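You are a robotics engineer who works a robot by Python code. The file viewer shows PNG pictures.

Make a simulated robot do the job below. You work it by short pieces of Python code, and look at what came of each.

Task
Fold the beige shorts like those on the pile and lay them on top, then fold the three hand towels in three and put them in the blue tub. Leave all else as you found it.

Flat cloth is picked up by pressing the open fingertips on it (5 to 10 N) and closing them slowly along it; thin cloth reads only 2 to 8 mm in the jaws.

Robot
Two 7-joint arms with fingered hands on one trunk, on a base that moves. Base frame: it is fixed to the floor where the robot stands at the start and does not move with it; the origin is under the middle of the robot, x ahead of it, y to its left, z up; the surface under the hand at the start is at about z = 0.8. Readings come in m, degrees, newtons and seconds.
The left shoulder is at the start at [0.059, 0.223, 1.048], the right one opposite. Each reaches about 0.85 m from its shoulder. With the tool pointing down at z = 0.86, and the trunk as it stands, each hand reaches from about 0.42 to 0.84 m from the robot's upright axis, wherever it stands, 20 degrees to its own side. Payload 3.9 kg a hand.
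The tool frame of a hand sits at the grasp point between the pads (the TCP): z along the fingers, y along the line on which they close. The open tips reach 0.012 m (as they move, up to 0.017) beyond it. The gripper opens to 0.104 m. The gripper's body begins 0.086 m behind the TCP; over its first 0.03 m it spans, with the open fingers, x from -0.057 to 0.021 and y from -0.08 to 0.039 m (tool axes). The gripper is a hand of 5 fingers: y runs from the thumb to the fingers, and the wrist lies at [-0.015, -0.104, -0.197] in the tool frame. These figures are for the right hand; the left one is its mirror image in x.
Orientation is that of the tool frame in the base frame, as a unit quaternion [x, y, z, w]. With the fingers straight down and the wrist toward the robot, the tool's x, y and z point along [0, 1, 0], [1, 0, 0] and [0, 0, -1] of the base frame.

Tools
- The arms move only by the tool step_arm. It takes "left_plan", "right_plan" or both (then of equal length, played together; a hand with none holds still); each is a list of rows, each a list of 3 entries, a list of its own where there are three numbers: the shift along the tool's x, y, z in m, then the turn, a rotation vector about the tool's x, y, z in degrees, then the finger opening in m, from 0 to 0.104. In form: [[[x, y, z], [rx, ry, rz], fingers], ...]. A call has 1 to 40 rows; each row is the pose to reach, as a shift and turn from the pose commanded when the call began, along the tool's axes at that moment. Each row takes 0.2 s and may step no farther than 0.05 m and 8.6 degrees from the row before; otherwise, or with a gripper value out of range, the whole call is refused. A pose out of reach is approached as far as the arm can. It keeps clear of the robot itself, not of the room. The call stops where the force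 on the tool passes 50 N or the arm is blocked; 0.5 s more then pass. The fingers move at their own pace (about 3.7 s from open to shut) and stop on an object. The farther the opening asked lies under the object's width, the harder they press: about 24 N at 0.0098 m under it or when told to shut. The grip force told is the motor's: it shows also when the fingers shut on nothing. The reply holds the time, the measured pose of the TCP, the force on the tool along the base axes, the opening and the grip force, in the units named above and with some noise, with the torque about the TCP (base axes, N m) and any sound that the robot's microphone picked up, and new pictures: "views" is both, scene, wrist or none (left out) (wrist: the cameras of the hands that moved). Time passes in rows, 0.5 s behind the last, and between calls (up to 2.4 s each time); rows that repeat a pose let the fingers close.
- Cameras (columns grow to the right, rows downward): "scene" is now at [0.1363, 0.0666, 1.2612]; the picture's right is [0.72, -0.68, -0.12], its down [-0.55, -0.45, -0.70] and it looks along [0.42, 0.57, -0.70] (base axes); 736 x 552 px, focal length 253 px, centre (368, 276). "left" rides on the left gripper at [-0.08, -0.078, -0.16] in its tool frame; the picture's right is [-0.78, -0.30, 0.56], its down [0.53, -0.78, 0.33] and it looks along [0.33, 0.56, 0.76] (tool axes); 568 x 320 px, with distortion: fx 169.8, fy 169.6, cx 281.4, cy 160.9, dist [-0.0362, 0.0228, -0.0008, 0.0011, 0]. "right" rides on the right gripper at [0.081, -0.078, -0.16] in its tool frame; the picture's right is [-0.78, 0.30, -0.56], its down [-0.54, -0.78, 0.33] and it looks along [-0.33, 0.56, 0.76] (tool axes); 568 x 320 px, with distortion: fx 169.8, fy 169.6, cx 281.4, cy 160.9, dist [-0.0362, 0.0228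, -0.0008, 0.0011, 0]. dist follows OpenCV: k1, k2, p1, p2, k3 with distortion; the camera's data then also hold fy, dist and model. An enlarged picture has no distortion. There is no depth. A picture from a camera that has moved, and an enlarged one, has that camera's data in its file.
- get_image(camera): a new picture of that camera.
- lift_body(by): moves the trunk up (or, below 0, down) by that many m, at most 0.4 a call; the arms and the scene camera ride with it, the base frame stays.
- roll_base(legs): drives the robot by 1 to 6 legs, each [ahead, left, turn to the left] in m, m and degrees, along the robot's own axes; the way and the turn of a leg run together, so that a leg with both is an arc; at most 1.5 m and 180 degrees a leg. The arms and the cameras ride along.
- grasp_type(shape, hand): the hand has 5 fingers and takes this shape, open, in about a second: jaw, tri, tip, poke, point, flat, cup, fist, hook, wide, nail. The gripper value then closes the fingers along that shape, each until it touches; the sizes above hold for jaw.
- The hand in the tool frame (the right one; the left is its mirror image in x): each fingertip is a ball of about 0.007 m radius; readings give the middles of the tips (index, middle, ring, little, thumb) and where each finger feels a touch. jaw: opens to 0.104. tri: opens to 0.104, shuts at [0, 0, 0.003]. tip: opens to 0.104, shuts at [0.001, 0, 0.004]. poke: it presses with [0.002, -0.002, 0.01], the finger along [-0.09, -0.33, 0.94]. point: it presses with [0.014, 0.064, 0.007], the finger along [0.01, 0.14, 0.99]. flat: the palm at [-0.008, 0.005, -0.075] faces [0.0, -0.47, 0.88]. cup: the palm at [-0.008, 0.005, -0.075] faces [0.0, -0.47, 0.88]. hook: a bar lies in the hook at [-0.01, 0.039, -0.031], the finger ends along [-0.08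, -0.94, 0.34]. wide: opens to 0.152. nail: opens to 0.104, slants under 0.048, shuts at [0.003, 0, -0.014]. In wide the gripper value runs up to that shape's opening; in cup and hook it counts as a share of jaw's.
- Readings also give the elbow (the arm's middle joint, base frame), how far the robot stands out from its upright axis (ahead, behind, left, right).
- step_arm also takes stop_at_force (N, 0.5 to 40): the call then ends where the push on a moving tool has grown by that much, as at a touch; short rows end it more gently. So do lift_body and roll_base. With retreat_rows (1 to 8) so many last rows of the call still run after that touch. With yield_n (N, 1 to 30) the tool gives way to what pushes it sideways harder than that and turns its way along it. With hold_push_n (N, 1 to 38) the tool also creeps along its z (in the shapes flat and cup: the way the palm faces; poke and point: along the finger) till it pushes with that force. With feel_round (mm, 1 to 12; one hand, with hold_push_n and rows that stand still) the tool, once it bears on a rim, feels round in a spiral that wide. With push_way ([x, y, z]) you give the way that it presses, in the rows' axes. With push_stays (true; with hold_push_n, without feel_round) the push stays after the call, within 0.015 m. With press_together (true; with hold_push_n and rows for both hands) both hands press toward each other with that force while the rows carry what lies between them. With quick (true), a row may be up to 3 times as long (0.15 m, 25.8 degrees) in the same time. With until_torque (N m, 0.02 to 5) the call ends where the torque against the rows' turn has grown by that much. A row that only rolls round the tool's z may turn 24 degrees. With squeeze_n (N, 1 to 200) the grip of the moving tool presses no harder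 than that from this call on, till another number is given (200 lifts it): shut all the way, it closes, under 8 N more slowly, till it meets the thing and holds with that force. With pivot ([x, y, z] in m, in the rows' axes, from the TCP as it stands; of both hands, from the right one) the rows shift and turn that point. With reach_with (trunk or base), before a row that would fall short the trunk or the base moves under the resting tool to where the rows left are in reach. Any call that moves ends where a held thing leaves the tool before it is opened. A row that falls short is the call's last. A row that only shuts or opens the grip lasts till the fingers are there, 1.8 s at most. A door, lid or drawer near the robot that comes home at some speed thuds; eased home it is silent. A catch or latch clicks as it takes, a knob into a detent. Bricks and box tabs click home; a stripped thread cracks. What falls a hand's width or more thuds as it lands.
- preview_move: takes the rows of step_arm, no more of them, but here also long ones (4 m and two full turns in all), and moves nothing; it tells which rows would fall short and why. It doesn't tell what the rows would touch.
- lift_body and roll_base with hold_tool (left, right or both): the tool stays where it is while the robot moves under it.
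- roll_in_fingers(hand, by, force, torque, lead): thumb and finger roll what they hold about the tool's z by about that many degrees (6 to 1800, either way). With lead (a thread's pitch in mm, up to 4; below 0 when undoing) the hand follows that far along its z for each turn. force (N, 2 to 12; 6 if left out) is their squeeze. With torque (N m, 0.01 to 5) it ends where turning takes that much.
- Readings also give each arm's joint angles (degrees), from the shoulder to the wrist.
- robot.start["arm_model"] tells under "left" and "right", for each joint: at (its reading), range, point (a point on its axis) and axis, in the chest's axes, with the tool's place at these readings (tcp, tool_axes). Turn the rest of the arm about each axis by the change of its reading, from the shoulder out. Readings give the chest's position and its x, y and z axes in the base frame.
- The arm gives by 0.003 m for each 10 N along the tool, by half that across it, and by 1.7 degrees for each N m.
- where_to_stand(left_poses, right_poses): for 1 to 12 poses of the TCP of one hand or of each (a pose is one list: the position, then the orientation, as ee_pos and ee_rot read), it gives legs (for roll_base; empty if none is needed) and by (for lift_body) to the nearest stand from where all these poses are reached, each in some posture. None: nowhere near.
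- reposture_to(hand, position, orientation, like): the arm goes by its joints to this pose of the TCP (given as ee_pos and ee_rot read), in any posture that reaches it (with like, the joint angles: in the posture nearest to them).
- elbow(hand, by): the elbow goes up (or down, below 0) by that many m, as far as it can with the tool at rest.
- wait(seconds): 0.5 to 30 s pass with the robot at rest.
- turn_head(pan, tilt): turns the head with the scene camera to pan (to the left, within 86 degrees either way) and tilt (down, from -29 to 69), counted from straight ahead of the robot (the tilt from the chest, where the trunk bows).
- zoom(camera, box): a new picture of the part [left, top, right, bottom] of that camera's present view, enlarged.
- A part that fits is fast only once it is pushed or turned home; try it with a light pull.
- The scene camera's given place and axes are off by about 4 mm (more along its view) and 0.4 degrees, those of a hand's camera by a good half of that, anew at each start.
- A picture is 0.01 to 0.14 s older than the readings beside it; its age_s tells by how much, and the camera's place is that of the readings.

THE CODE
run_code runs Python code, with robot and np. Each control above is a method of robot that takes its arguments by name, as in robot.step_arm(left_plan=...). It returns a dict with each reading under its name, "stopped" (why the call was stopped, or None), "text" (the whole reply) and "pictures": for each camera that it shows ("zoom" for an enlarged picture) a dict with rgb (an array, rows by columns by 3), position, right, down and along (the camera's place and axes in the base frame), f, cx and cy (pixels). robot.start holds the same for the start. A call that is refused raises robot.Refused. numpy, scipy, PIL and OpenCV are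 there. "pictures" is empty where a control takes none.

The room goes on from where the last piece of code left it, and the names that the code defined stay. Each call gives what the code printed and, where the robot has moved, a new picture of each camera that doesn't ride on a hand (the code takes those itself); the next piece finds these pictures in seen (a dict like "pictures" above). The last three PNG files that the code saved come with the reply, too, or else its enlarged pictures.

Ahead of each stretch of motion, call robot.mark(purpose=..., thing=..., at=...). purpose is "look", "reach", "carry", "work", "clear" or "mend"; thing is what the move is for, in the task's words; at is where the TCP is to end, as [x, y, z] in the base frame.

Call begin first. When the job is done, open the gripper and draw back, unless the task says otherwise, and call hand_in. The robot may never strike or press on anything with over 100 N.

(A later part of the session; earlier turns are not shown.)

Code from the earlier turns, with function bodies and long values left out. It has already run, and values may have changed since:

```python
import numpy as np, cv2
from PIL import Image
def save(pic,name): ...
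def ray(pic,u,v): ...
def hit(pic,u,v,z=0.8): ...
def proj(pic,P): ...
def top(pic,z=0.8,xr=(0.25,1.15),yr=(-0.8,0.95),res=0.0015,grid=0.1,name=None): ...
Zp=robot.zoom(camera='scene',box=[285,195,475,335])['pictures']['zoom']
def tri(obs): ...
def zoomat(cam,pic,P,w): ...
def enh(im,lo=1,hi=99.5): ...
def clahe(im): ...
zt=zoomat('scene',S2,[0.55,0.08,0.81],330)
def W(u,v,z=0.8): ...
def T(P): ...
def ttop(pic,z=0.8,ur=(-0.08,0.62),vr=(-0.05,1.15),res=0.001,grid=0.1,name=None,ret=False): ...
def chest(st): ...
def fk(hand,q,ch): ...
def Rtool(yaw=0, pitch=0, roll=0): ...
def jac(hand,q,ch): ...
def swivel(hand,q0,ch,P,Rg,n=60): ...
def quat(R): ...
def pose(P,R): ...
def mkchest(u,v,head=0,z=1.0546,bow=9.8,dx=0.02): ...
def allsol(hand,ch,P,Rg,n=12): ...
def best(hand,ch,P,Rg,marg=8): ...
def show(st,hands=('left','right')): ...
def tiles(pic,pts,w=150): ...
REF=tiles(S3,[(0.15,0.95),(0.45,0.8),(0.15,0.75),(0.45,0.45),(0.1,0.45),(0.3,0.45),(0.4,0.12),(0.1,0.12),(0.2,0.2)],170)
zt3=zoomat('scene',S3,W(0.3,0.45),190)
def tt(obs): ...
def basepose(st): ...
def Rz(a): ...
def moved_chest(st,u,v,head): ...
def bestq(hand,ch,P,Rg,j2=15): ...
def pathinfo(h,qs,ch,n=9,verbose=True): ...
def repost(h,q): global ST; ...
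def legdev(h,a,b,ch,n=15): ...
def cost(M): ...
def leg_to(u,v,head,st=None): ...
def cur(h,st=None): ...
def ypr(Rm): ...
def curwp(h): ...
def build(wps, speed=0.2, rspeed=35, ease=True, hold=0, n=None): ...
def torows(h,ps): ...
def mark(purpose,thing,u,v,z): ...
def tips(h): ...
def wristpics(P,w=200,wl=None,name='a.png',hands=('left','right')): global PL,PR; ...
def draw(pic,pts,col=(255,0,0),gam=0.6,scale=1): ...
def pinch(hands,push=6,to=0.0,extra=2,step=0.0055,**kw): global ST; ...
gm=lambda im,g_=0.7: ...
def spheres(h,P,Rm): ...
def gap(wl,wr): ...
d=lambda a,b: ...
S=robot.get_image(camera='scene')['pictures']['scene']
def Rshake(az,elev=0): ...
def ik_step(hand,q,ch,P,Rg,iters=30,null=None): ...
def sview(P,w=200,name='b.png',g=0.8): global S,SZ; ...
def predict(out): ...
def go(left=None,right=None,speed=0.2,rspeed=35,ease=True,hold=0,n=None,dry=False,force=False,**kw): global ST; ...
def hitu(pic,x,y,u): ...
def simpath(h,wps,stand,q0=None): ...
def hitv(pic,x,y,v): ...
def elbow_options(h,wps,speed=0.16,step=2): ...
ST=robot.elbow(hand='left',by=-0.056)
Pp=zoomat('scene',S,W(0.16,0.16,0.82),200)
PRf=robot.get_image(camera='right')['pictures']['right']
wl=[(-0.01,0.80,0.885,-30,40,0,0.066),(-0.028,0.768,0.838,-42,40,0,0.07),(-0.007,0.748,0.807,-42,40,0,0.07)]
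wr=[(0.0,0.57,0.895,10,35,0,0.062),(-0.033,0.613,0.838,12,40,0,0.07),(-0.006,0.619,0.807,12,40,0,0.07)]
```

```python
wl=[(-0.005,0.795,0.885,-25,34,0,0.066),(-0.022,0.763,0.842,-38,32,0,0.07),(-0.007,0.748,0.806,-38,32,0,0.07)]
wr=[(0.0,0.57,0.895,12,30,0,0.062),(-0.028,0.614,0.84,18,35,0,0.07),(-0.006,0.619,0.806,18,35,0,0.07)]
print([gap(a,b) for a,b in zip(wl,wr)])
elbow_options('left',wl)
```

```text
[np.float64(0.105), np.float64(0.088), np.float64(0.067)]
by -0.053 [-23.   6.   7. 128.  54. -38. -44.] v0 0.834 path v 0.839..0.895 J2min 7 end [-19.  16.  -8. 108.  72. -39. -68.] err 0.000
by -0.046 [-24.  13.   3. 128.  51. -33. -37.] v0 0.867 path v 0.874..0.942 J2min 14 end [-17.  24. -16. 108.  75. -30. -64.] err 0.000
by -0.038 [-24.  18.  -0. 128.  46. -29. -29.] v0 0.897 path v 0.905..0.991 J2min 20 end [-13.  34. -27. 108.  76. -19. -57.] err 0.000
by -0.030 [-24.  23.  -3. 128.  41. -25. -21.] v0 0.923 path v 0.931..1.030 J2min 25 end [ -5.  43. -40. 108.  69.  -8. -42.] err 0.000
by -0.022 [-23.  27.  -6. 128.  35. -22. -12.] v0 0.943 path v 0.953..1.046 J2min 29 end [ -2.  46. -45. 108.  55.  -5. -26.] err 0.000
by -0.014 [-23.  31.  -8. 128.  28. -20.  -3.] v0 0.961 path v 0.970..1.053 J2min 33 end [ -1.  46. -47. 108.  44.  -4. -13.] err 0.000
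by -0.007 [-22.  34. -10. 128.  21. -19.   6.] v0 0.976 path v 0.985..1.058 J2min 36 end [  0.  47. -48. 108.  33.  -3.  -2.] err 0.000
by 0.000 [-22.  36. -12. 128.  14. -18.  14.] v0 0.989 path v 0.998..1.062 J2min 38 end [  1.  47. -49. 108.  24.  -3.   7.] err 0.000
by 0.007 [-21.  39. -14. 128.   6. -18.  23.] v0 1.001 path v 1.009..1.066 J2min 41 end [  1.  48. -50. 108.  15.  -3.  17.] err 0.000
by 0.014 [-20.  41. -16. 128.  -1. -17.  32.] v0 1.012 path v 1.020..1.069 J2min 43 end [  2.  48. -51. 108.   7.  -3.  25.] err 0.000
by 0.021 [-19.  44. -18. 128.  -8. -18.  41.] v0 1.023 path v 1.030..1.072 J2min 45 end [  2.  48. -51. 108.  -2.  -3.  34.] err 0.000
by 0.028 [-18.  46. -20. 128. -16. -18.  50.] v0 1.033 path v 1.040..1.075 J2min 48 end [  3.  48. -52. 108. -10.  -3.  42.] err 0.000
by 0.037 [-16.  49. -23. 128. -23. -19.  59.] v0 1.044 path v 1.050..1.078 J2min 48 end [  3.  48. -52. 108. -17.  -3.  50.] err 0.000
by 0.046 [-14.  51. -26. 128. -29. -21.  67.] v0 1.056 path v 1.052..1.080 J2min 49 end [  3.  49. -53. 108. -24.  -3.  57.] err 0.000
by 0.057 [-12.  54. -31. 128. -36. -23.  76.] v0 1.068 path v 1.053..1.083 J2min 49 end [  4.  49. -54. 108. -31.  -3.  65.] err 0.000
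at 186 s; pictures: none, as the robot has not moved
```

```python
mark('reach','beige shorts',-0.006,0.68,0.81)
ST=robot.elbow(hand='left',by=-0.048); show(ST,('left',))
go(left=wl,right=wr,speed=0.1)
print(tips('left'),tips('right'),sep='\n')
wp=wristpics({'left':cur('left')[0],'right':cur('right')[0]},230)
sview((0.0,0.68,0.81),130)
```

```text
left tcp [0.02  0.83  0.929] F [-0.4, 0.1, -0.2] open 0.054 grip 0.1 q [-23.7, 15.4, 1.4, 127.6, 48.8, -30.9, -33.5] elb [-0.473  0.885  0.964]
t 186.9 stopped None base [-0.321  0.597] 10.2 chest [-0.351  0.59   1.26 ] bow 0.0 travel [-0.374, 0.017] out [0.43, 0.32, 0.37, 0.52]
 pred left 15 rows; q end [-16.  28. -20. 108.  76. -26. -61.] elbow end [-0.438  0.951  0.976] elb v [0.88  0.966] wrist v [0.879 0.898] err 0.0002
 pred right 15 rows; q end [ -7.  24. -61. 109. -66. -56.  84.] elbow end [-0.278  0.257  0.954] elb v [0.172 0.257] wrist v [0.437 0.543] err 0.0001
left tcp [-0.007  0.749  0.806] F [-0.4, 0.3, 0.1] open 0.0681 grip 0.0 q [-15.9, 27.4, -19.1, 108.3, 74.5, -27.0, -61.0] elb [-0.438  0.95   0.973]
right tcp [-0.006  0.62   0.806] F [0.2, -0.6, -0.2] open 0.0702 grip 0.0 q [-7.4, 23.9, -60.2, 109.3, -66.6, -54.9, 83.5] elb [-0.279  0.259  0.955]
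t 190.4 stopped None base [-0.321  0.597] 10.2 chest [-0.352  0.592  1.26 ] bow 0.0 travel [-0.374, 0.017] out [0.4, 0.32, 0.44, 0.41]
  > left joints allow a turn about the tool's z of: [270.0, -40.0]
  > right joints allow a turn about the tool's z of: [20.0, -310.0]
[[ 0.018  0.722  0.824]
 [ 0.029  0.735  0.825]
 [ 0.039  0.749  0.829]
 [ 0.04   0.766  0.837]
 [-0.035  0.771  0.781]]
[[ 0.027  0.638  0.826]
 [ 0.033  0.621  0.826]
 [ 0.035  0.604  0.83 ]
 [ 0.033  0.59   0.841]
 [-0.038  0.611  0.778]]
at 190 s; pictures: scene, a.png, b.png
```

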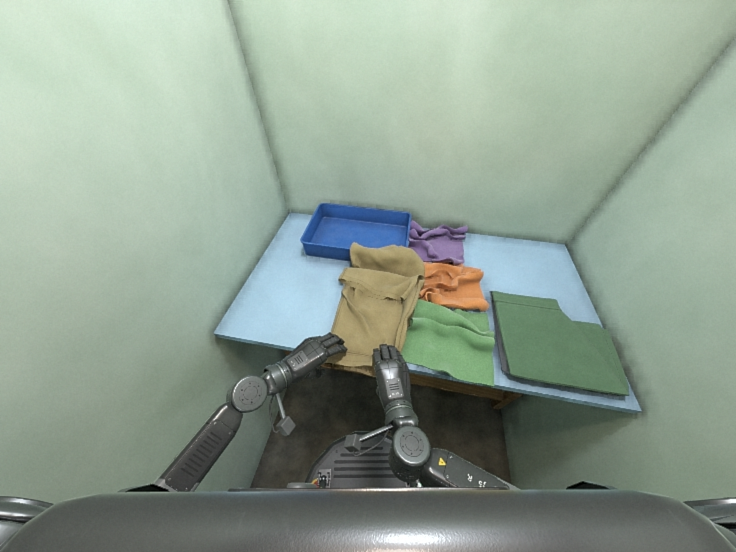

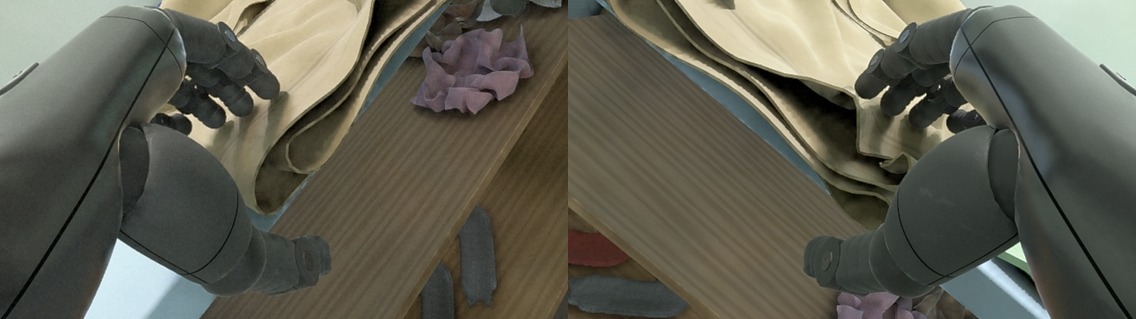

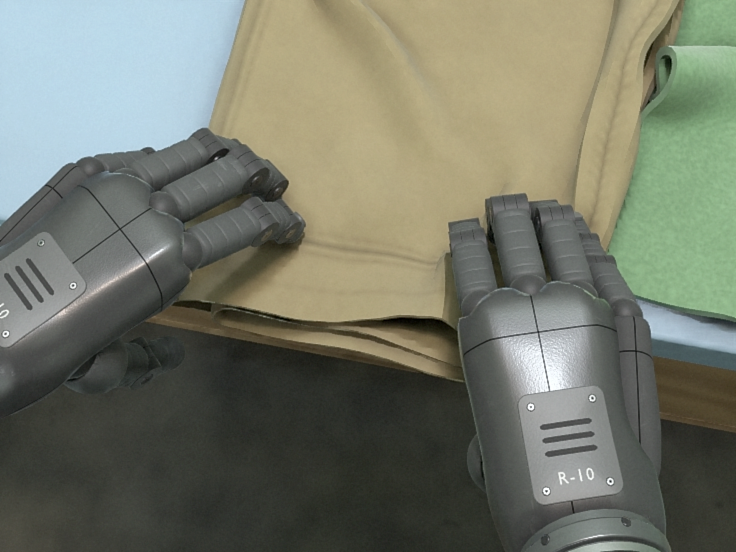

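```python
go(left=[(-0.007,0.746,0.810,-38,32,0,0.035),(-0.006,0.745,0.816,-38,32,0,0.0)],right=[(-0.006,0.619,0.810,18,35,0,0.035),(-0.005,0.619,0.816,18,35,0,0.0)],ease=False,hold=3)
wp=wristpics({'left':cur('left')[0],'right':cur('right')[0]},200)
```

```text
pred left 16 rows; q end [-16.  27. -19. 110.  71. -28. -58.] elbow end [-0.441  0.945  0.972] elb v [0.945 0.948] wrist v [0.876 0.88 ] err 0.0
 pred right 16 rows; q end [ -7.  24. -60. 111. -65. -56.  81.] elbow end [-0.28   0.256  0.955] elb v [0.256 0.258] wrist v [0.543 0.544] err 0.0
left tcp [-0.006  0.745  0.816] F [-0.1, 0.4, 0.1] open 0.0087 grip 23.7 q [-16.4, 26.6, -18.4, 110.5, 70.2, -27.9, -56.8] elb [-0.44   0.945  0.971]
right tcp [-0.005  0.619  0.815] F [1.2, -0.1, 0.4] open 0.009 grip 24.4 q [-7.5, 24.2, -59.9, 111.3, -65.3, -55.4, 81.6] elb [-0.279  0.257  0.956]
t 195.9 stopped None base [-0.321  0.597] 10.2 chest [-0.351  0.591  1.26 ] bow 0.0 travel [-0.374, 0.017] out [0.38, 0.32, 0.44, 0.41]
  > left joints allow a turn about the tool's z of: [270.0, -40.0]
  > right joints allow a turn about the tool's z of: [20.0, -310.0]
at 196 s; pictures: scene, a.png
```

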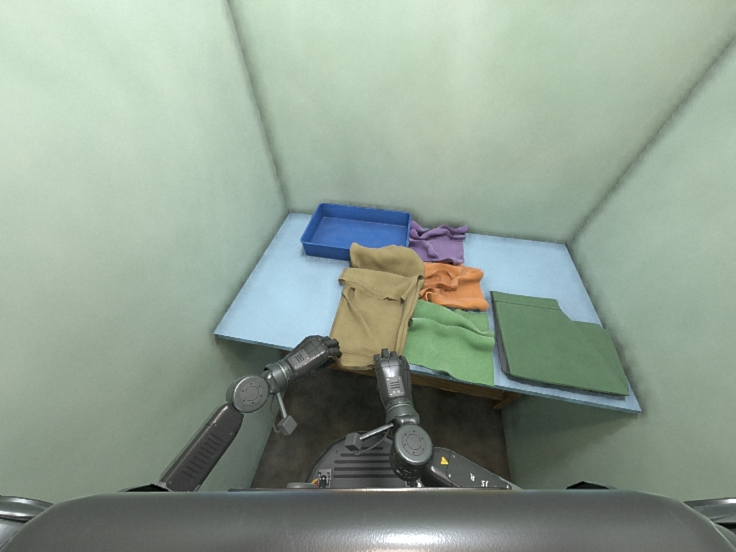

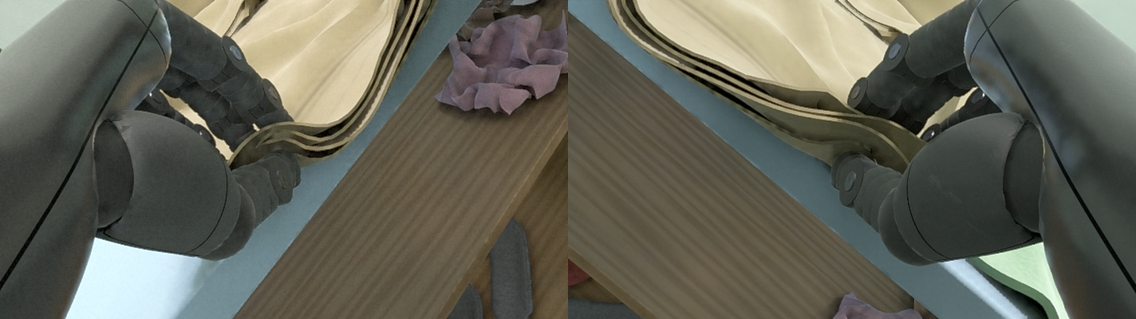

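```python
mark('carry','beige shorts',0.27,0.68,1.36)
wl=[(0.02,0.746,0.89,-36,32,0,0),(0.11,0.75,1.05,-36,40,0,0),(0.21,0.75,1.22,-38,52,0,0),(0.27,0.75,1.36,-40,62,0,0)]
wr=[(0.021,0.618,0.89,18,35,0,0),(0.111,0.621,1.05,16,40,0,0),(0.211,0.621,1.22,14,52,0,0),(0.271,0.621,1.36,12,62,0,0)]
print([gap(a,b) for a,b in zip(wl,wr)])
go(left=wl,right=wr,speed=0.16)
sview((0.27,0.68,1.13),300)
PLf=robot.get_image(camera='left')['pictures']['left']; PRf=robot.get_image(camera='right')['pictures']['right']
Image.fromarray(np.hstack([gm(PLf['rgb']),gm(PRf['rgb'])])).save('a.png')
```

```text
[np.float64(0.06), np.float64(0.064), np.float64(0.074), np.float64(0.078)]
 pred left 21 rows; q end [ 60.   8.  -8.  88.  65. -55. -23.] elbow end [-0.073  0.91   1.118] elb v [0.91  0.941] wrist v [0.872 0.905] err 0.0002
 pred right 21 rows; q end [ 60.   9. -31. 111. -12. -73.  34.] elbow end [0.021 0.389 1.113] elb v [0.254 0.389] wrist v [0.542 0.56 ] err 0.0001
left tcp [0.27  0.748 1.36 ] F [-0.7, 0.1, -1.5] open 0.0057 grip 24.5 q [61.2, 12.5, -13.7, 89.7, 67.5, -51.1, -19.2] elb [-0.077  0.935  1.123]
right tcp [0.272 0.62  1.36 ] F [0.3, -0.1, -2.3] open 0.0045 grip 23.6 q [62.1, 12.5, -34.2, 112.6, -10.4, -74.5, 37.2] elb [0.028 0.373 1.125]
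t 201.4 stopped None base [-0.321  0.597] 10.2 chest [-0.347  0.592  1.261] bow 0.2 travel [-0.374, 0.017] out [0.65, 0.31, 0.35, 0.35]
  > left joints allow a turn about the tool's z of: [140.0, -130.0]
  > right joints allow a turn about the tool's z of: [80.0, -240.0]
at 203 s; pictures: scene, b.png, a.png
```

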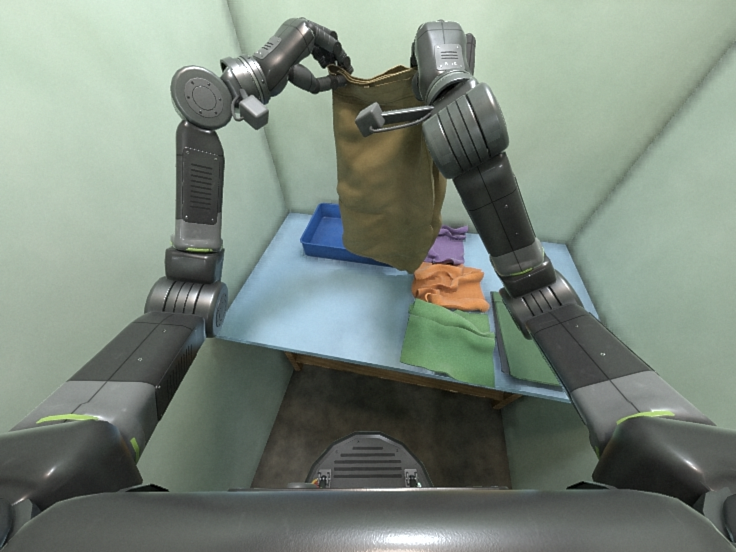

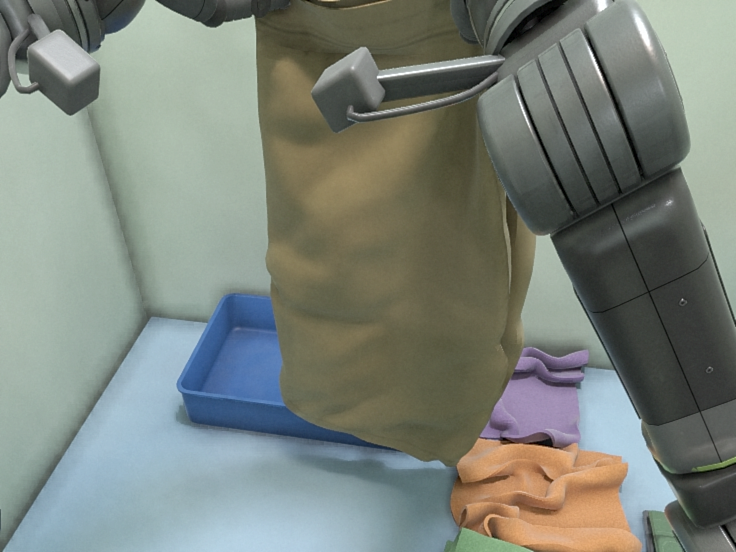

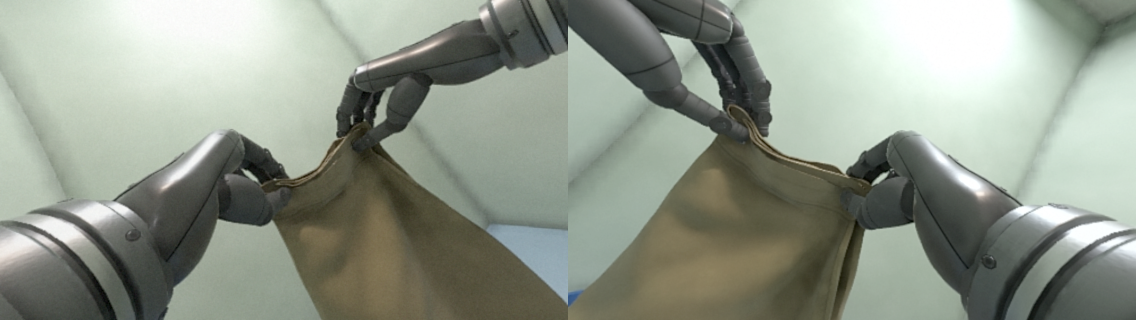

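```python
for n,uv in [('hem left',(290,410)),('hem right',(450,465)),('side',(535,245)),('fold',(268,260))]: print(n,hitu(SZ,*uv,0.27),hitu(SZ,*uv,0.24))
PATH=[(0.285,1.36,62),(0.25,1.285,58),(0.115,1.115,44),(0.13,1.005,34),(0.205,0.905,26),(0.262,0.848,22)]
for stand in [(-0.33,0.485,-12),(-0.33,0.50,-10)]:
    print(stand)
    simpath('left',[(u,0.284,z,-46,p,0) for u,z,p in PATH],stand)
    simpath('right',[(u,0.150,z,2,p,0) for u,z,p in PATH],stand)
```

```text
hem left [0.27  0.77  0.936] [0.24  0.76  0.966]
hem right [0.27  0.568 0.875] [0.24  0.571 0.909]
side [0.27  0.534 1.177] [0.24  0.539 1.194]
fold [0.27  0.778 1.136] [0.24  0.768 1.155]
(-0.33, 0.485, -12)
  left [  0.285   0.284   1.36  -46.     62.      0.   ] q [ 62.  -7. -21.  86.  22. -45.   3.] elb [0.009 0.595 1.126] v [0.595 0.697] wr [0.141 0.455 1.36 ] err 0.0
  left [  0.25    0.284   1.285 -46.     58.      0.   ] q [ 51.  -6. -23.  96.  17. -48.   4.] elb [-0.023  0.603  1.07 ] v [0.595 0.603] wr [0.106 0.455 1.301] err 0.0
  left [  0.115   0.284   1.115 -46.     44.      0.   ] q [ 23.  -6. -36. 117.   0. -59.   9.] elb [-0.142  0.624  0.97 ] v [0.604 0.624] wr [-0.022  0.447  1.184] err 0.0
  left [  0.13    0.284   1.005 -46.     34.      0.   ] q [ 20.  -3. -36. 106.   2. -53.   8.] elb [-0.155  0.645  0.959] v [0.627 0.645] wr [0.004 0.436 1.11 ] err 0.0
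  left [  0.205   0.284   0.905 -46.     26.      0.   ] q [ 28.  -2. -36.  80.  12. -41.   4.] elb [-0.111  0.644  0.981] v [0.644 0.648] wr [0.091 0.424 1.036] err 0.0
  left [  0.262   0.284   0.848 -46.     22.      0.   ] q [ 39.  -4. -38.  55.  23. -30.  -4.] elb [-0.067  0.623  1.017] v [0.623 0.643] wr [0.154 0.417 0.992] err 0.0
  right [ 0.285  0.15   1.36   2.    62.     0.   ] q [ 64.  31. -27.  94.  25. -42.  24.] elb [-0.14   0.049  1.149] v [0.049 0.134] wr [0.062 0.127 1.36 ] err 0.0
  right [ 0.25   0.15   1.285  2.    58.     0.   ] q [ 51.  36. -24. 105.  23. -44.  28.] elb [-0.184  0.035  1.105] v [0.035 0.047] wr [0.028 0.127 1.301] err 0.0
  right [ 0.115  0.15   1.115  2.    44.     0.   ] q [ 15.  50. -14. 129.  19. -45.  37.] elb [-0.343  0.003  1.059] v [0.003 0.03 ] wr [-0.097  0.128  1.184] err 0.0
  right [ 0.13   0.15   1.005  2.    34.     0.   ] q [ 13.  46. -22. 118.  17. -41.  34.] elb [-0.341  0.021  1.039] v [0.005 0.021] wr [-0.066  0.128  1.11 ] err 0.0
  right [ 0.205  0.15   0.905  2.    26.     0.   ] q [ 26.  36. -34.  92.  20. -35.  25.] elb [-0.269  0.057  1.022] v [0.024 0.057] wr [0.025 0.129 1.037] err 0.0
  right [ 0.262  0.15   0.848  2.    22.     0.   ] q [ 37.  27. -41.  68.  27. -28.  18.] elb [-0.206  0.089  1.03 ] v [0.059 0.089] wr [0.092 0.129 0.992] err 0.0
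(-0.33, 0.5, -10)
  left [  0.285   0.284   1.36  -46.     62.      0.   ] q [ 64. -10. -22.  81.  21. -43.   2.] elb [0.001 0.601 1.135] v [0.601 0.723] wr [0.141 0.455 1.36 ] err 0.0
  left [  0.25    0.284   1.285 -46.     58.      0.   ] q [ 52. -10. -25.  92.  16. -46.   4.] elb [-0.03   0.608  1.078] v [0.601 0.608] wr [0.106 0.455 1.301] err 0.0
  left [  0.115   0.284   1.115 -46.     44.      0.   ] q [ 24.  -9. -38. 113.  -1. -57.   8.] elb [-0.147  0.626  0.975] v [0.608 0.626] wr [-0.022  0.447  1.184] err 0.0
  left [  0.13    0.284   1.005 -46.     34.      0.   ] q [ 21.  -6. -38. 103.   1. -52.   7.] elb [-0.159  0.646  0.964] v [0.629 0.646] wr [0.004 0.436 1.11 ] err 0.0
  left [  0.205   0.284   0.905 -46.     26.      0.   ] q [ 30.  -5. -37.  76.  11. -40.   3.] elb [-0.113  0.644  0.988] v [0.644 0.649] wr [0.091 0.424 1.036] err 0.0
  left [  0.262   0.284   0.848 -46.     22.      0.   ] q [ 42.  -8. -39.  48.  24. -27.  -5.] elb [-0.067  0.621  1.03 ] v [0.621 0.643] wr [0.154 0.417 0.992] err 0.0
  right [ 0.285  0.15   1.36   2.    62.     0.   ] q [ 62.  35. -25.  95.  28. -42.  23.] elb [-0.141  0.054  1.148] v [0.054 0.155] wr [0.062 0.127 1.36 ] err 0.0
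  right [ 0.25   0.15   1.285  2.    58.     0.   ] q [ 49.  40. -22. 106.  26. -43.  27.] elb [-0.188  0.04   1.107] v [0.04  0.052] wr [0.028 0.127 1.301] err 0.0
  right [ 0.115  0.15   1.115  2.    44.     0.   ] q [  9.  53.  -7. 129.  21. -42.  37.] elb [-0.351  0.01   1.068] v [0.01  0.035] wr [-0.097  0.128  1.184] err 0.0
  right [ 0.13   0.15   1.005  2.    34.     0.   ] q [  9.  49. -17. 118.  19. -39.  33.] elb [-0.345  0.027  1.046] v [0.012 0.027] wr [-0.066  0.128  1.11 ] err 0.0
  right [ 0.205  0.15   0.905  2.    26.     0.   ] q [ 24.  39. -31.  92.  23. -34.  24.] elb [-0.27   0.062  1.026] v [0.03  0.062] wr [0.025 0.129 1.037] err 0.0
  right [ 0.262  0.15   0.848  2.    22.     0.   ] q [ 35.  30. -39.  69.  29. -27.  16.] elb [-0.207  0.094  1.031] v [0.065 0.094] wr [0.092 0.129 0.992] err 0.0
at 203 s; pictures: none, as the robot has not moved
```

```python
def lowest(h,q,ch,by=-1):
    p,Rm,pts,_=fk(h,q,ch); s=swivel(h,q,ch,p,Rm,14); return min(s,key=lambda x:abs(fk(h,x,ch)[2][3][2]-(pts[3][2]+by)))
def runpath(h,q,wps,ch):
    q=np.array(q,float); p,Rm,_,_=fk(h,q,ch); prev=np.array(list(T(p))+list(ypr(Rm))); ev=[];em=0;qs=[]
    for w in wps:
        w=np.array(w[:6],float)
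        for s in np.linspace(0,1,7)[1:]:
            x=prev+(w-prev)*s; q,e=ik_step(h,q,ch,W(*x[:3]),Rtool(*x[3:]),20); em=max(em,e); ev.append(T(fk(h,q,ch)[2][3])[1]); qs.append(q)
        prev=w
    qs=np.array(qs); return q,round(min(ev),3),round(max(ev),3),round(em,4),np.round([qs[:,1].min(),qs[:,3].min(),qs[:,3].max()])
qR=lowest('right',ST['right_joint angles'],chest(ST)); print(np.round(qR))
for stand in [(-0.33,0.485,-12),(-0.31,0.49,-8),(-0.30,0.50,-5),(-0.32,0.47,-5)]:
    ch=moved_chest(ST,*stand)
    for yr,yl in ((0,-48),(-8,-55)):
        a=runpath('right',qR,[(0.285,0.15,1.36,yr,62,0)],ch); q2=lowest('right',a[0],ch)
        b=runpath('right',a[0],[(u,0.15,z,yr,p,0) for u,z,p in PATH[1:]],ch); b2=runpath('right',q2,[(u,0.15,z,yr,p,0) for u,z,p in PATH[1:]],ch)
        c=runpath('left',ST['left_joint angles'],[(u,0.284,z,yl,p,0) for u,z,p in PATH],ch)
        print(stand,yr,'R first',a[1],'rest',b[1],b[4],'retuck',b2[1],b2[4],'L',c[3],c[4],'gap',gap((0,0.284,1,yl,22,0),(0,0.15,1,yr,22,0)))
```

```text
[ 51. -13. -13. 113. -18. -67.   6.]
(-0.33, 0.485, -12) 0 R first 0.168 rest 0.166 [  6.  69. 130.] retuck 0.184 [  3.  69. 130.] L 0.0002 [ -5.  54. 117.] gap 0.034
(-0.33, 0.485, -12) -8 R first 0.192 rest 0.192 [  2.  71. 132.] retuck 0.192 [  2.  71. 132.] L 0.0002 [ -2.  51. 116.] gap 0.035
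(-0.31, 0.49, -8) 0 R first 0.172 rest 0.172 [  7.  78. 136.] retuck 0.172 [  7.  78. 136.] L 0.0002 [-10.  54. 117.] gap 0.034
(-0.31, 0.49, -8) -8 R first 0.195 rest 0.195 [  3.  80. 138.] retuck 0.195 [  3.  80. 138.] L 0.0002 [ -6.  50. 115.] gap 0.035
(-0.3, 0.5, -5) 0 R first 0.179 rest 0.179 [  6.  83. 138.] retuck 0.179 [  6.  83. 138.] L 0.0003 [-14.  51. 114.] gap 0.034
(-0.3, 0.5, -5) -8 R first 0.2 rest 0.201 [  3.  85. 141.] retuck 0.201 [  3.  85. 141.] L 0.0002 [-10.  47. 113.] gap 0.035
(-0.32, 0.47, -5) 0 R first 0.167 rest 0.167 [  6.  80. 138.] retuck 0.167 [  6.  80. 138.] L 0.0002 [-10.  50. 116.] gap 0.034
(-0.32, 0.47, -5) -8 R first 0.19 rest 0.19 [  2.  82. 140.] retuck 0.19 [  2.  82. 140.] L 0.0002 [ -7.  46. 114.] gap 0.035
at 203 s; pictures: none, as the robot has not moved
```

```python
mark('carry','beige shorts',0.285,0.217,1.36)
ST=robot.elbow(hand='right',by=-0.05); show(ST,('right',))
ST=robot.roll_base(legs=[leg_to(-0.33,0.485,-12)]); show(ST)
print(curwp('left'),curwp('right'))
wl=[(0.285,0.284,1.36,-48,62,0,0)]; wr=[(0.285,0.150,1.36,0,62,0,0)]
go(left=wl,right=wr,speed=0.1,dry=True)
```

```text
right tcp [0.271 0.62  1.359] F [0.7, 0.2, -2.4] open 0.0045 grip 23.9 q [52.0, -8.7, -16.0, 112.7, -17.2, -68.3, 11.5] elb [-0.019  0.481  1.077]
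t 204.5 stopped None base [-0.321  0.597] 10.2 chest [-0.347  0.592  1.261] bow 0.2 travel [-0.374, 0.017] out [0.65, 0.31, 0.35, 0.28]
left tcp [0.275 0.403 1.359] F [-0.5, 0.3, -1.6] open 0.0057 grip 24.0 q [61.1, 12.5, -13.7, 89.8, 67.5, -51.1, -19.2] elb [0.024 0.708 1.123]
right tcp [0.229 0.284 1.36 ] F [0.0, -0.2, -1.9] open 0.0045 grip 23.3 q [52.2, -8.6, -16.0, 112.6, -17.2, -68.3, 11.6] elb [-0.092  0.264  1.078]
t 206.7 stopped None base [-0.33   0.484] -11.8 chest [-0.355  0.49   1.261] bow 0.2 travel [-0.375, 0.016] out [0.65, 0.31, 0.35, 0.29]
[np.float64(0.27491790085466317), np.float64(0.40293243576270404), np.float64(1.3592), np.float64(-62.2317396308093), np.float64(61.681051119722895), np.float64(0.1474626958114226), 0.0] [np.float64(0.2287482136373894), np.float64(0.28393827631670804), np.float64(1.36), np.float64(-9.998545540274314), np.float64(61.98056301699793), np.float64(-0.23907663307241003), 0.0]
 pred left 9 rows; q end [ 63.  -5. -21.  85.  26. -44.   1.] elbow end [0.011 0.601 1.129] elb v [0.601 0.701] wrist v [0.46  0.598] err 0.0002
 pred right 9 rows; q end [ 57.  11.  -4.  95.  21. -53.  -1.] elbow end [-0.098  0.147  1.103] elb v [0.147 0.255] wrist v [0.135 0.297] err 0.0003
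dry True True
at 207 s; pictures: scene
```

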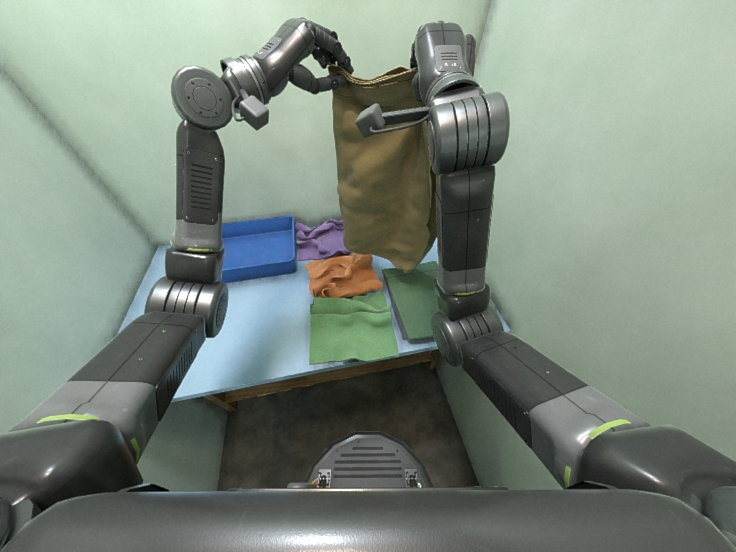

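```python
go(left=wl,right=wr,speed=0.1)
ST=robot.turn_head(pan=-8,tilt=48)
sview((0.28,0.2,1.02),280)
PLf=robot.get_image(camera='left')['pictures']['left']; PRf=robot.get_image(camera='right')['pictures']['right']
Image.fromarray(np.hstack([gm(PLf['rgb']),gm(PRf['rgb'])])).save('a.png')
```

```text
pred left 9 rows; q end [ 63.  -5. -21.  85.  26. -44.   1.] elbow end [0.011 0.601 1.129] elb v [0.601 0.701] wrist v [0.46  0.598] err 0.0002
 pred right 9 rows; q end [ 57.  11.  -4.  95.  21. -53.  -1.] elbow end [-0.098  0.147  1.103] elb v [0.147 0.255] wrist v [0.135 0.297] err 0.0003
left tcp [0.285 0.283 1.36 ] F [0.6, -2.3, -1.3] open 0.0057 grip 24.5 q [69.2, 5.7, -36.3, 84.8, 26.1, -37.9, 19.8] elb [0.036 0.659 1.16 ]
right tcp [0.285 0.15  1.36 ] F [-0.1, 2.8, -2.3] open 0.0039 grip 23.8 q [59.0, 21.1, -14.3, 95.7, 22.3, -48.3, 12.3] elb [-0.119  0.098  1.119]
t 212.4 stopped None base [-0.33   0.484] -11.8 chest [-0.355  0.49   1.261] bow 0.2 travel [-0.375, 0.016] out [0.69, 0.31, 0.31, 0.41]
  > left joints allow a turn about the tool's z of: [20.0, -50.0]
  > right joints allow a turn about the tool's z of: [200.0, -190.0]
at 215 s; pictures: scene, b.png, a.png
```

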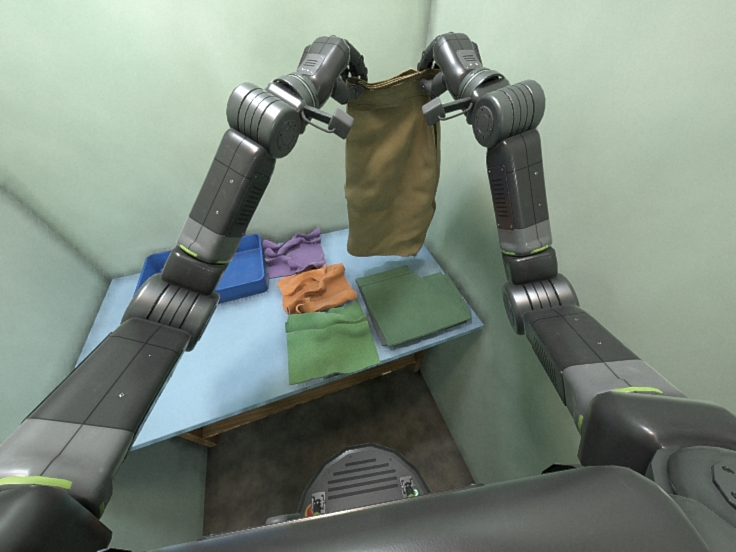

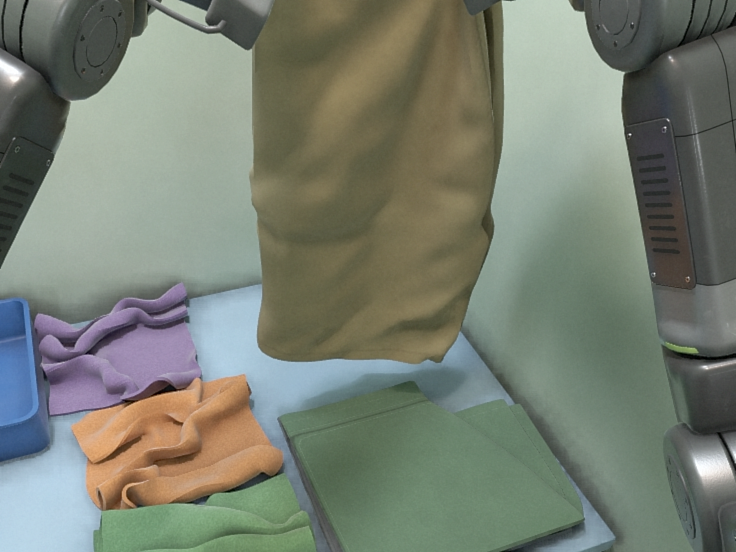

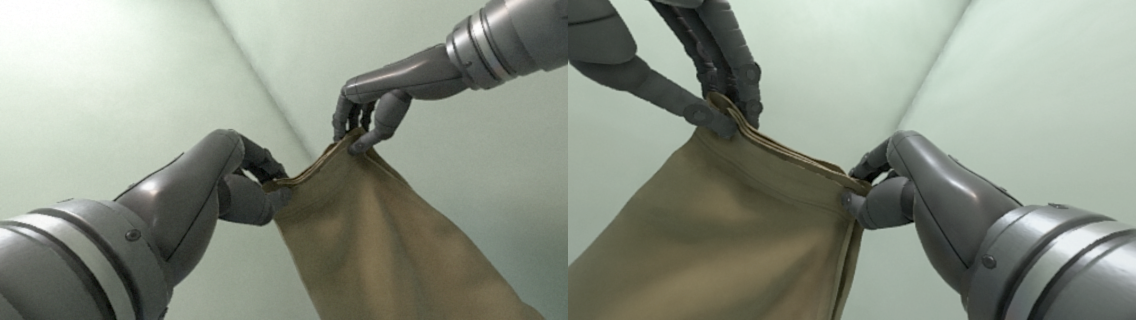

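```python
mark('work','beige shorts',0.262,0.217,0.848)
ST=robot.elbow(hand='right',by=-0.03); show(ST,('right',))
wl=[(0.235,0.283,1.295,-48,58,0,0),(0.17,0.283,1.215,-48,52,0,0)]; wr=[(0.235,0.152,1.295,-2,58,0,0),(0.17,0.152,1.215,-4,52,0,0)]
go(left=wl,right=wr,speed=0.11)
sview((0.2,0.2,0.92),240)
```

```text
right tcp [0.286 0.151 1.359] F [-0.6, 2.3, -2.4] open 0.0039 grip 23.7 q [57.2, 10.8, -3.5, 95.7, 21.7, -52.6, -1.3] elb [-0.101  0.149  1.104]
t 216.3 stopped None base [-0.33   0.484] -11.8 chest [-0.355  0.49   1.261] bow 0.3 travel [-0.375, 0.016] out [0.69, 0.31, 0.31, 0.34]
 pred left 10 rows; q end [ 47.   7. -41. 111.  10. -54.  27.] elbow end [-0.023  0.673  1.05 ] elb v [0.659 0.673] wrist v [0.456 0.46 ] err 0.0002
 pred right 10 rows; q end [ 30.  13.   1. 124.  17. -64.   4.] elbow end [-0.206  0.152  0.994] elb v [0.148 0.152] wrist v [0.137 0.152] err 0.0002
left tcp [0.169 0.282 1.215] F [0.5, -1.7, -0.9] open 0.0057 grip 23.8 q [51.0, 10.1, -46.3, 110.8, 8.2, -52.7, 35.0] elb [-0.009  0.692  1.067]
right tcp [0.169 0.151 1.216] F [-0.5, 2.0, -1.6] open 0.0036 grip 24.0 q [29.7, 17.6, -1.2, 124.2, 17.2, -61.9, 8.0] elb [-0.216  0.133  1.   ]
t 219.0 stopped None base [-0.33   0.484] -11.8 chest [-0.356  0.49   1.261] bow 0.2 travel [-0.375, 0.016] out [0.58, 0.31, 0.34, 0.38]
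  > left joints allow a turn about the tool's z of: [50.0, -50.0]
  > right joints allow a turn about the tool's z of: [50.0, -270.0]
at 220 s; pictures: scene, b.png
```

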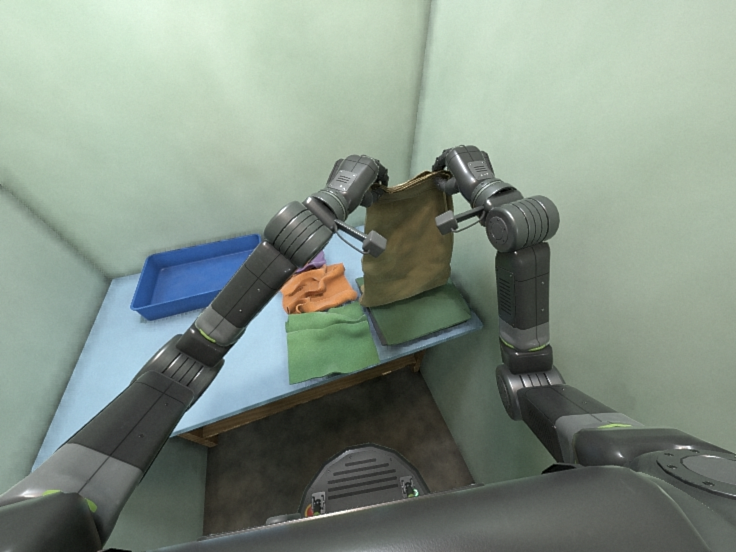

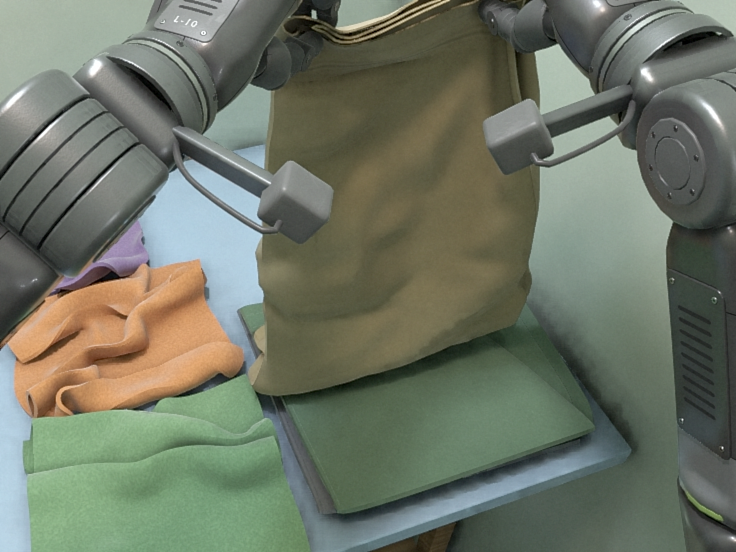

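```python
for uv in [(255,392),(390,372),(515,325),(252,335),(268,325)]: print(uv,T(hit(SZ,*uv,0.832)))
zz=zoomat('scene',S,W(0.19,0.30,0.84),60); Image.fromarray(gm(zz['rgb'],0.7)).save('a.png')
zz2=zoomat('scene',S,W(0.18,0.08,0.86),70); Image.fromarray(gm(zz2['rgb'],0.7)).save('b.png')
```

```text
(255, 392) [0.166 0.33  0.832]
(390, 372) [0.143 0.193 0.832]
(515, 325) [0.155 0.04  0.832]
(252, 335) [0.236 0.309 0.832]
(268, 325) [0.243 0.289 0.832]
at 220 s; pictures: a.png, b.png
```

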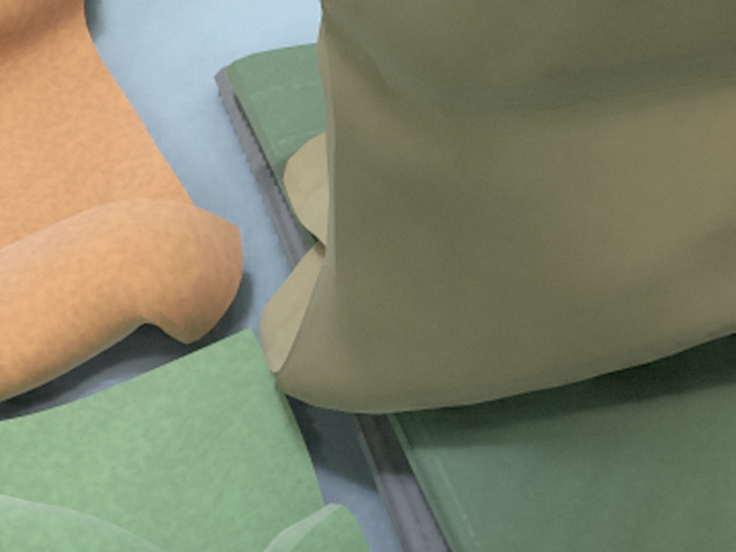

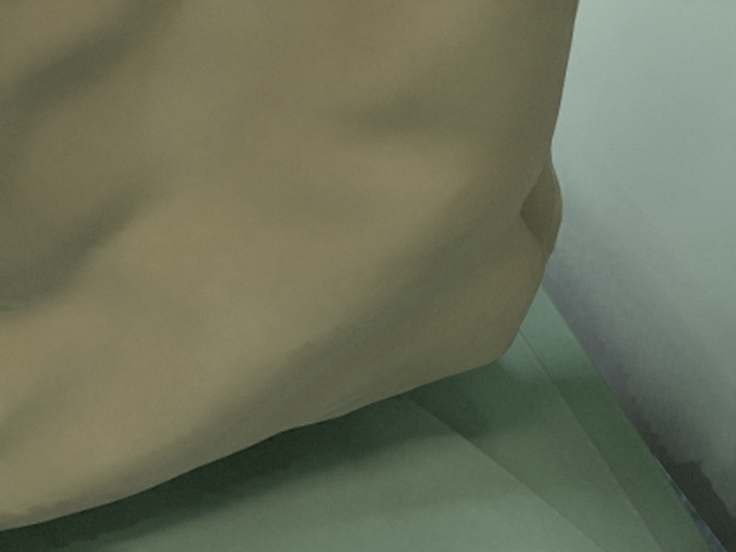

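```python
wl=[(0.105,0.279,1.135,-50,46,0,0),(0.105,0.277,1.06,-50,38,0,0)]; wr=[(0.105,0.148,1.135,-7,46,0,0),(0.105,0.146,1.06,-8,38,0,0)]
go(left=wl,right=wr,speed=0.11)
sview((0.12,0.2,0.9),240)
for uv in [(255,392)]: pass
```

```text
pred left 10 rows; q end [ 38.  12. -55. 113.   4. -55.  36.] elbow end [-0.06   0.709  1.013] elb v [0.691 0.709] wrist v [0.443 0.456] err 0.0003
 pred right 10 rows; q end [  7.  17.   1. 130.  12. -60.   9.] elbow end [-0.327  0.158  0.951] elb v [0.132 0.158] wrist v [0.152 0.16 ] err 0.0002
left tcp [0.104 0.278 1.061] F [0.8, -2.2, -0.4] open 0.0054 grip 23.9 q [38.7, 12.4, -56.0, 113.3, 3.9, -55.2, 36.2] elb [-0.057  0.713  1.016]
right tcp [0.103 0.146 1.06 ] F [-0.5, 2.6, -0.9] open 0.0033 grip 23.4 q [6.6, 17.4, 1.0, 130.1, 12.1, -60.2, 8.8] elb [-0.33   0.158  0.953]
t 222.4 stopped None base [-0.33   0.484] -11.8 chest [-0.358  0.49   1.261] bow 0.1 travel [-0.375, 0.016] out [0.52, 0.31, 0.35, 0.38]
  > left joints allow a turn about the tool's z of: [60.0, -40.0]
  > right joints allow a turn about the tool's z of: [30.0, -280.0]
at 223 s; pictures: scene, b.png
```

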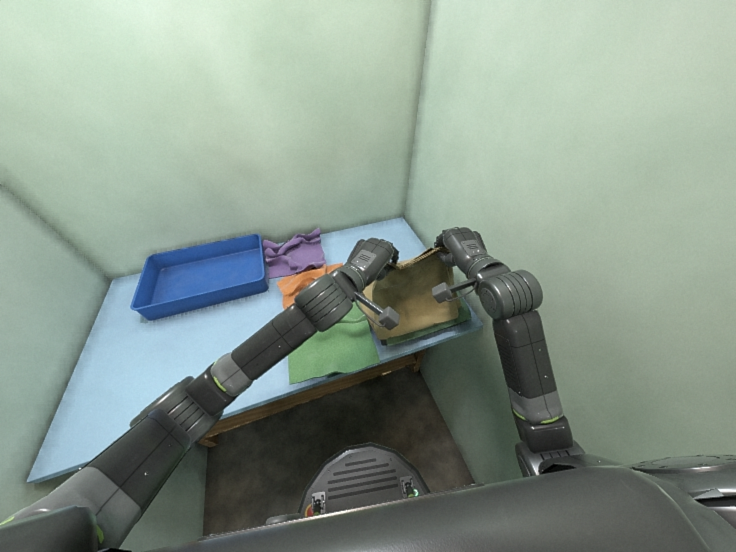

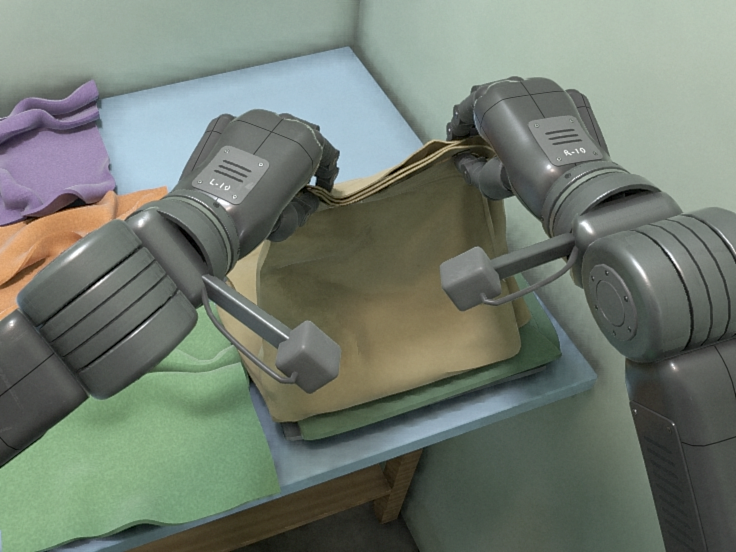

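```python
wl=[(0.15,0.278,0.975,-50,30,0,0),(0.215,0.280,0.905,-50,23,0,0),(0.256,0.281,0.856,-50,18,0,0)]; wr=[(0.15,0.147,0.975,-7,28,0,0),(0.215,0.150,0.905,-5,18,0,0),(0.256,0.151,0.856,-3,10,0,0)]
print([gap(a,b) for a,b in zip(wl,wr)])
go(left=wl,right=wr,speed=0.1)
sview((0.15,0.2,0.85),220)
wp=wristpics({'left':cur('left')[0],'right':cur('right')[0]},300)
```

```text
[np.float64(0.033), np.float64(0.031), np.float64(0.033)]
 pred left 15 rows; q end [ 53.   5. -69.  54.  38. -27.  15.] elbow end [-0.011  0.653  1.072] elb v [0.653 0.714] wrist v [0.413 0.443] err 0.0002
 pred right 15 rows; q end [ 34.  10. -13.  67.  16. -52.  -1.] elbow end [-0.183  0.169  1.004] elb v [0.157 0.169] wrist v [0.143 0.159] err 0.0002
left tcp [0.256 0.281 0.858] F [0.9, -3.0, 2.4] open 0.0054 grip 24.0 q [52.8, 4.7, -67.6, 54.6, 37.3, -27.2, 14.8] elb [-0.012  0.656  1.069]
right tcp [0.255 0.15  0.857] F [-0.4, 2.6, 2.5] open 0.0033 grip 24.1 q [34.5, 12.5, -15.9, 67.8, 18.5, -52.1, 1.1] elb [-0.185  0.16   1.008]
t 226.5 stopped None base [-0.33   0.484] -11.8 chest [-0.356  0.49   1.261] bow 0.2 travel [-0.375, 0.016] out [0.69, 0.31, 0.31, 0.35]
  > left joints allow a turn about the tool's z of: [0.0, -60.0]
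  > right joints allow a turn about the tool's z of: [100.0, -60.0]
at 227 s; pictures: scene, b.png, a.png
```

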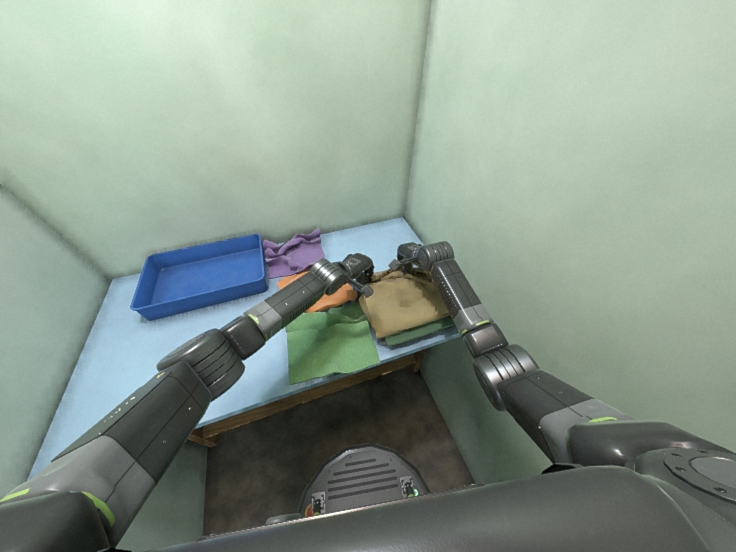

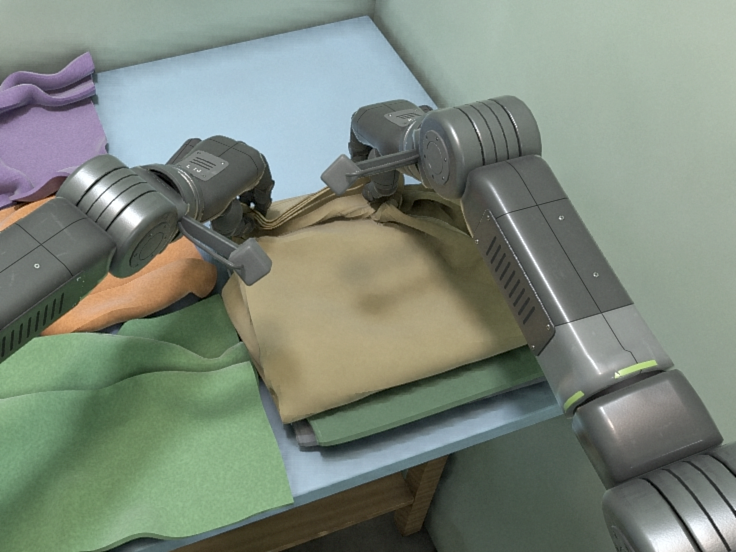

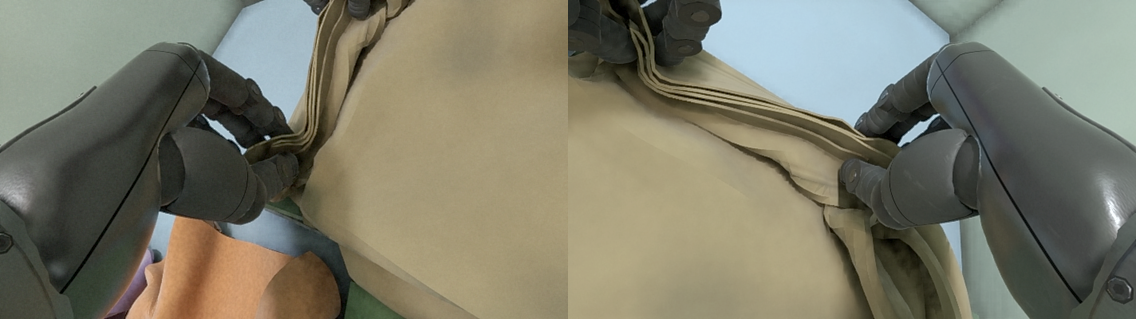

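```python
ttop([S,SZ],z=0.845,ur=(-0.04,0.4),vr=(-0.04,0.42),res=0.0006,grid=0.05,name='a.png')
zz=zoomat('scene',S,W(0.25,0.2,0.85),90); Image.fromarray(gm(zz['rgb'],0.75)).save('b.png')
print(tips('left'),tips('right'))
```

```text
[[0.259 0.265 0.858]
 [0.272 0.278 0.857]
 [0.281 0.293 0.859]
 [0.29  0.304 0.872]
 [0.254 0.281 0.856]] [[0.265 0.153 0.855]
 [0.266 0.139 0.854]
 [0.258 0.122 0.857]
 [0.257 0.108 0.87 ]
 [0.25  0.149 0.855]]
at 227 s; pictures: a.png, b.png
```

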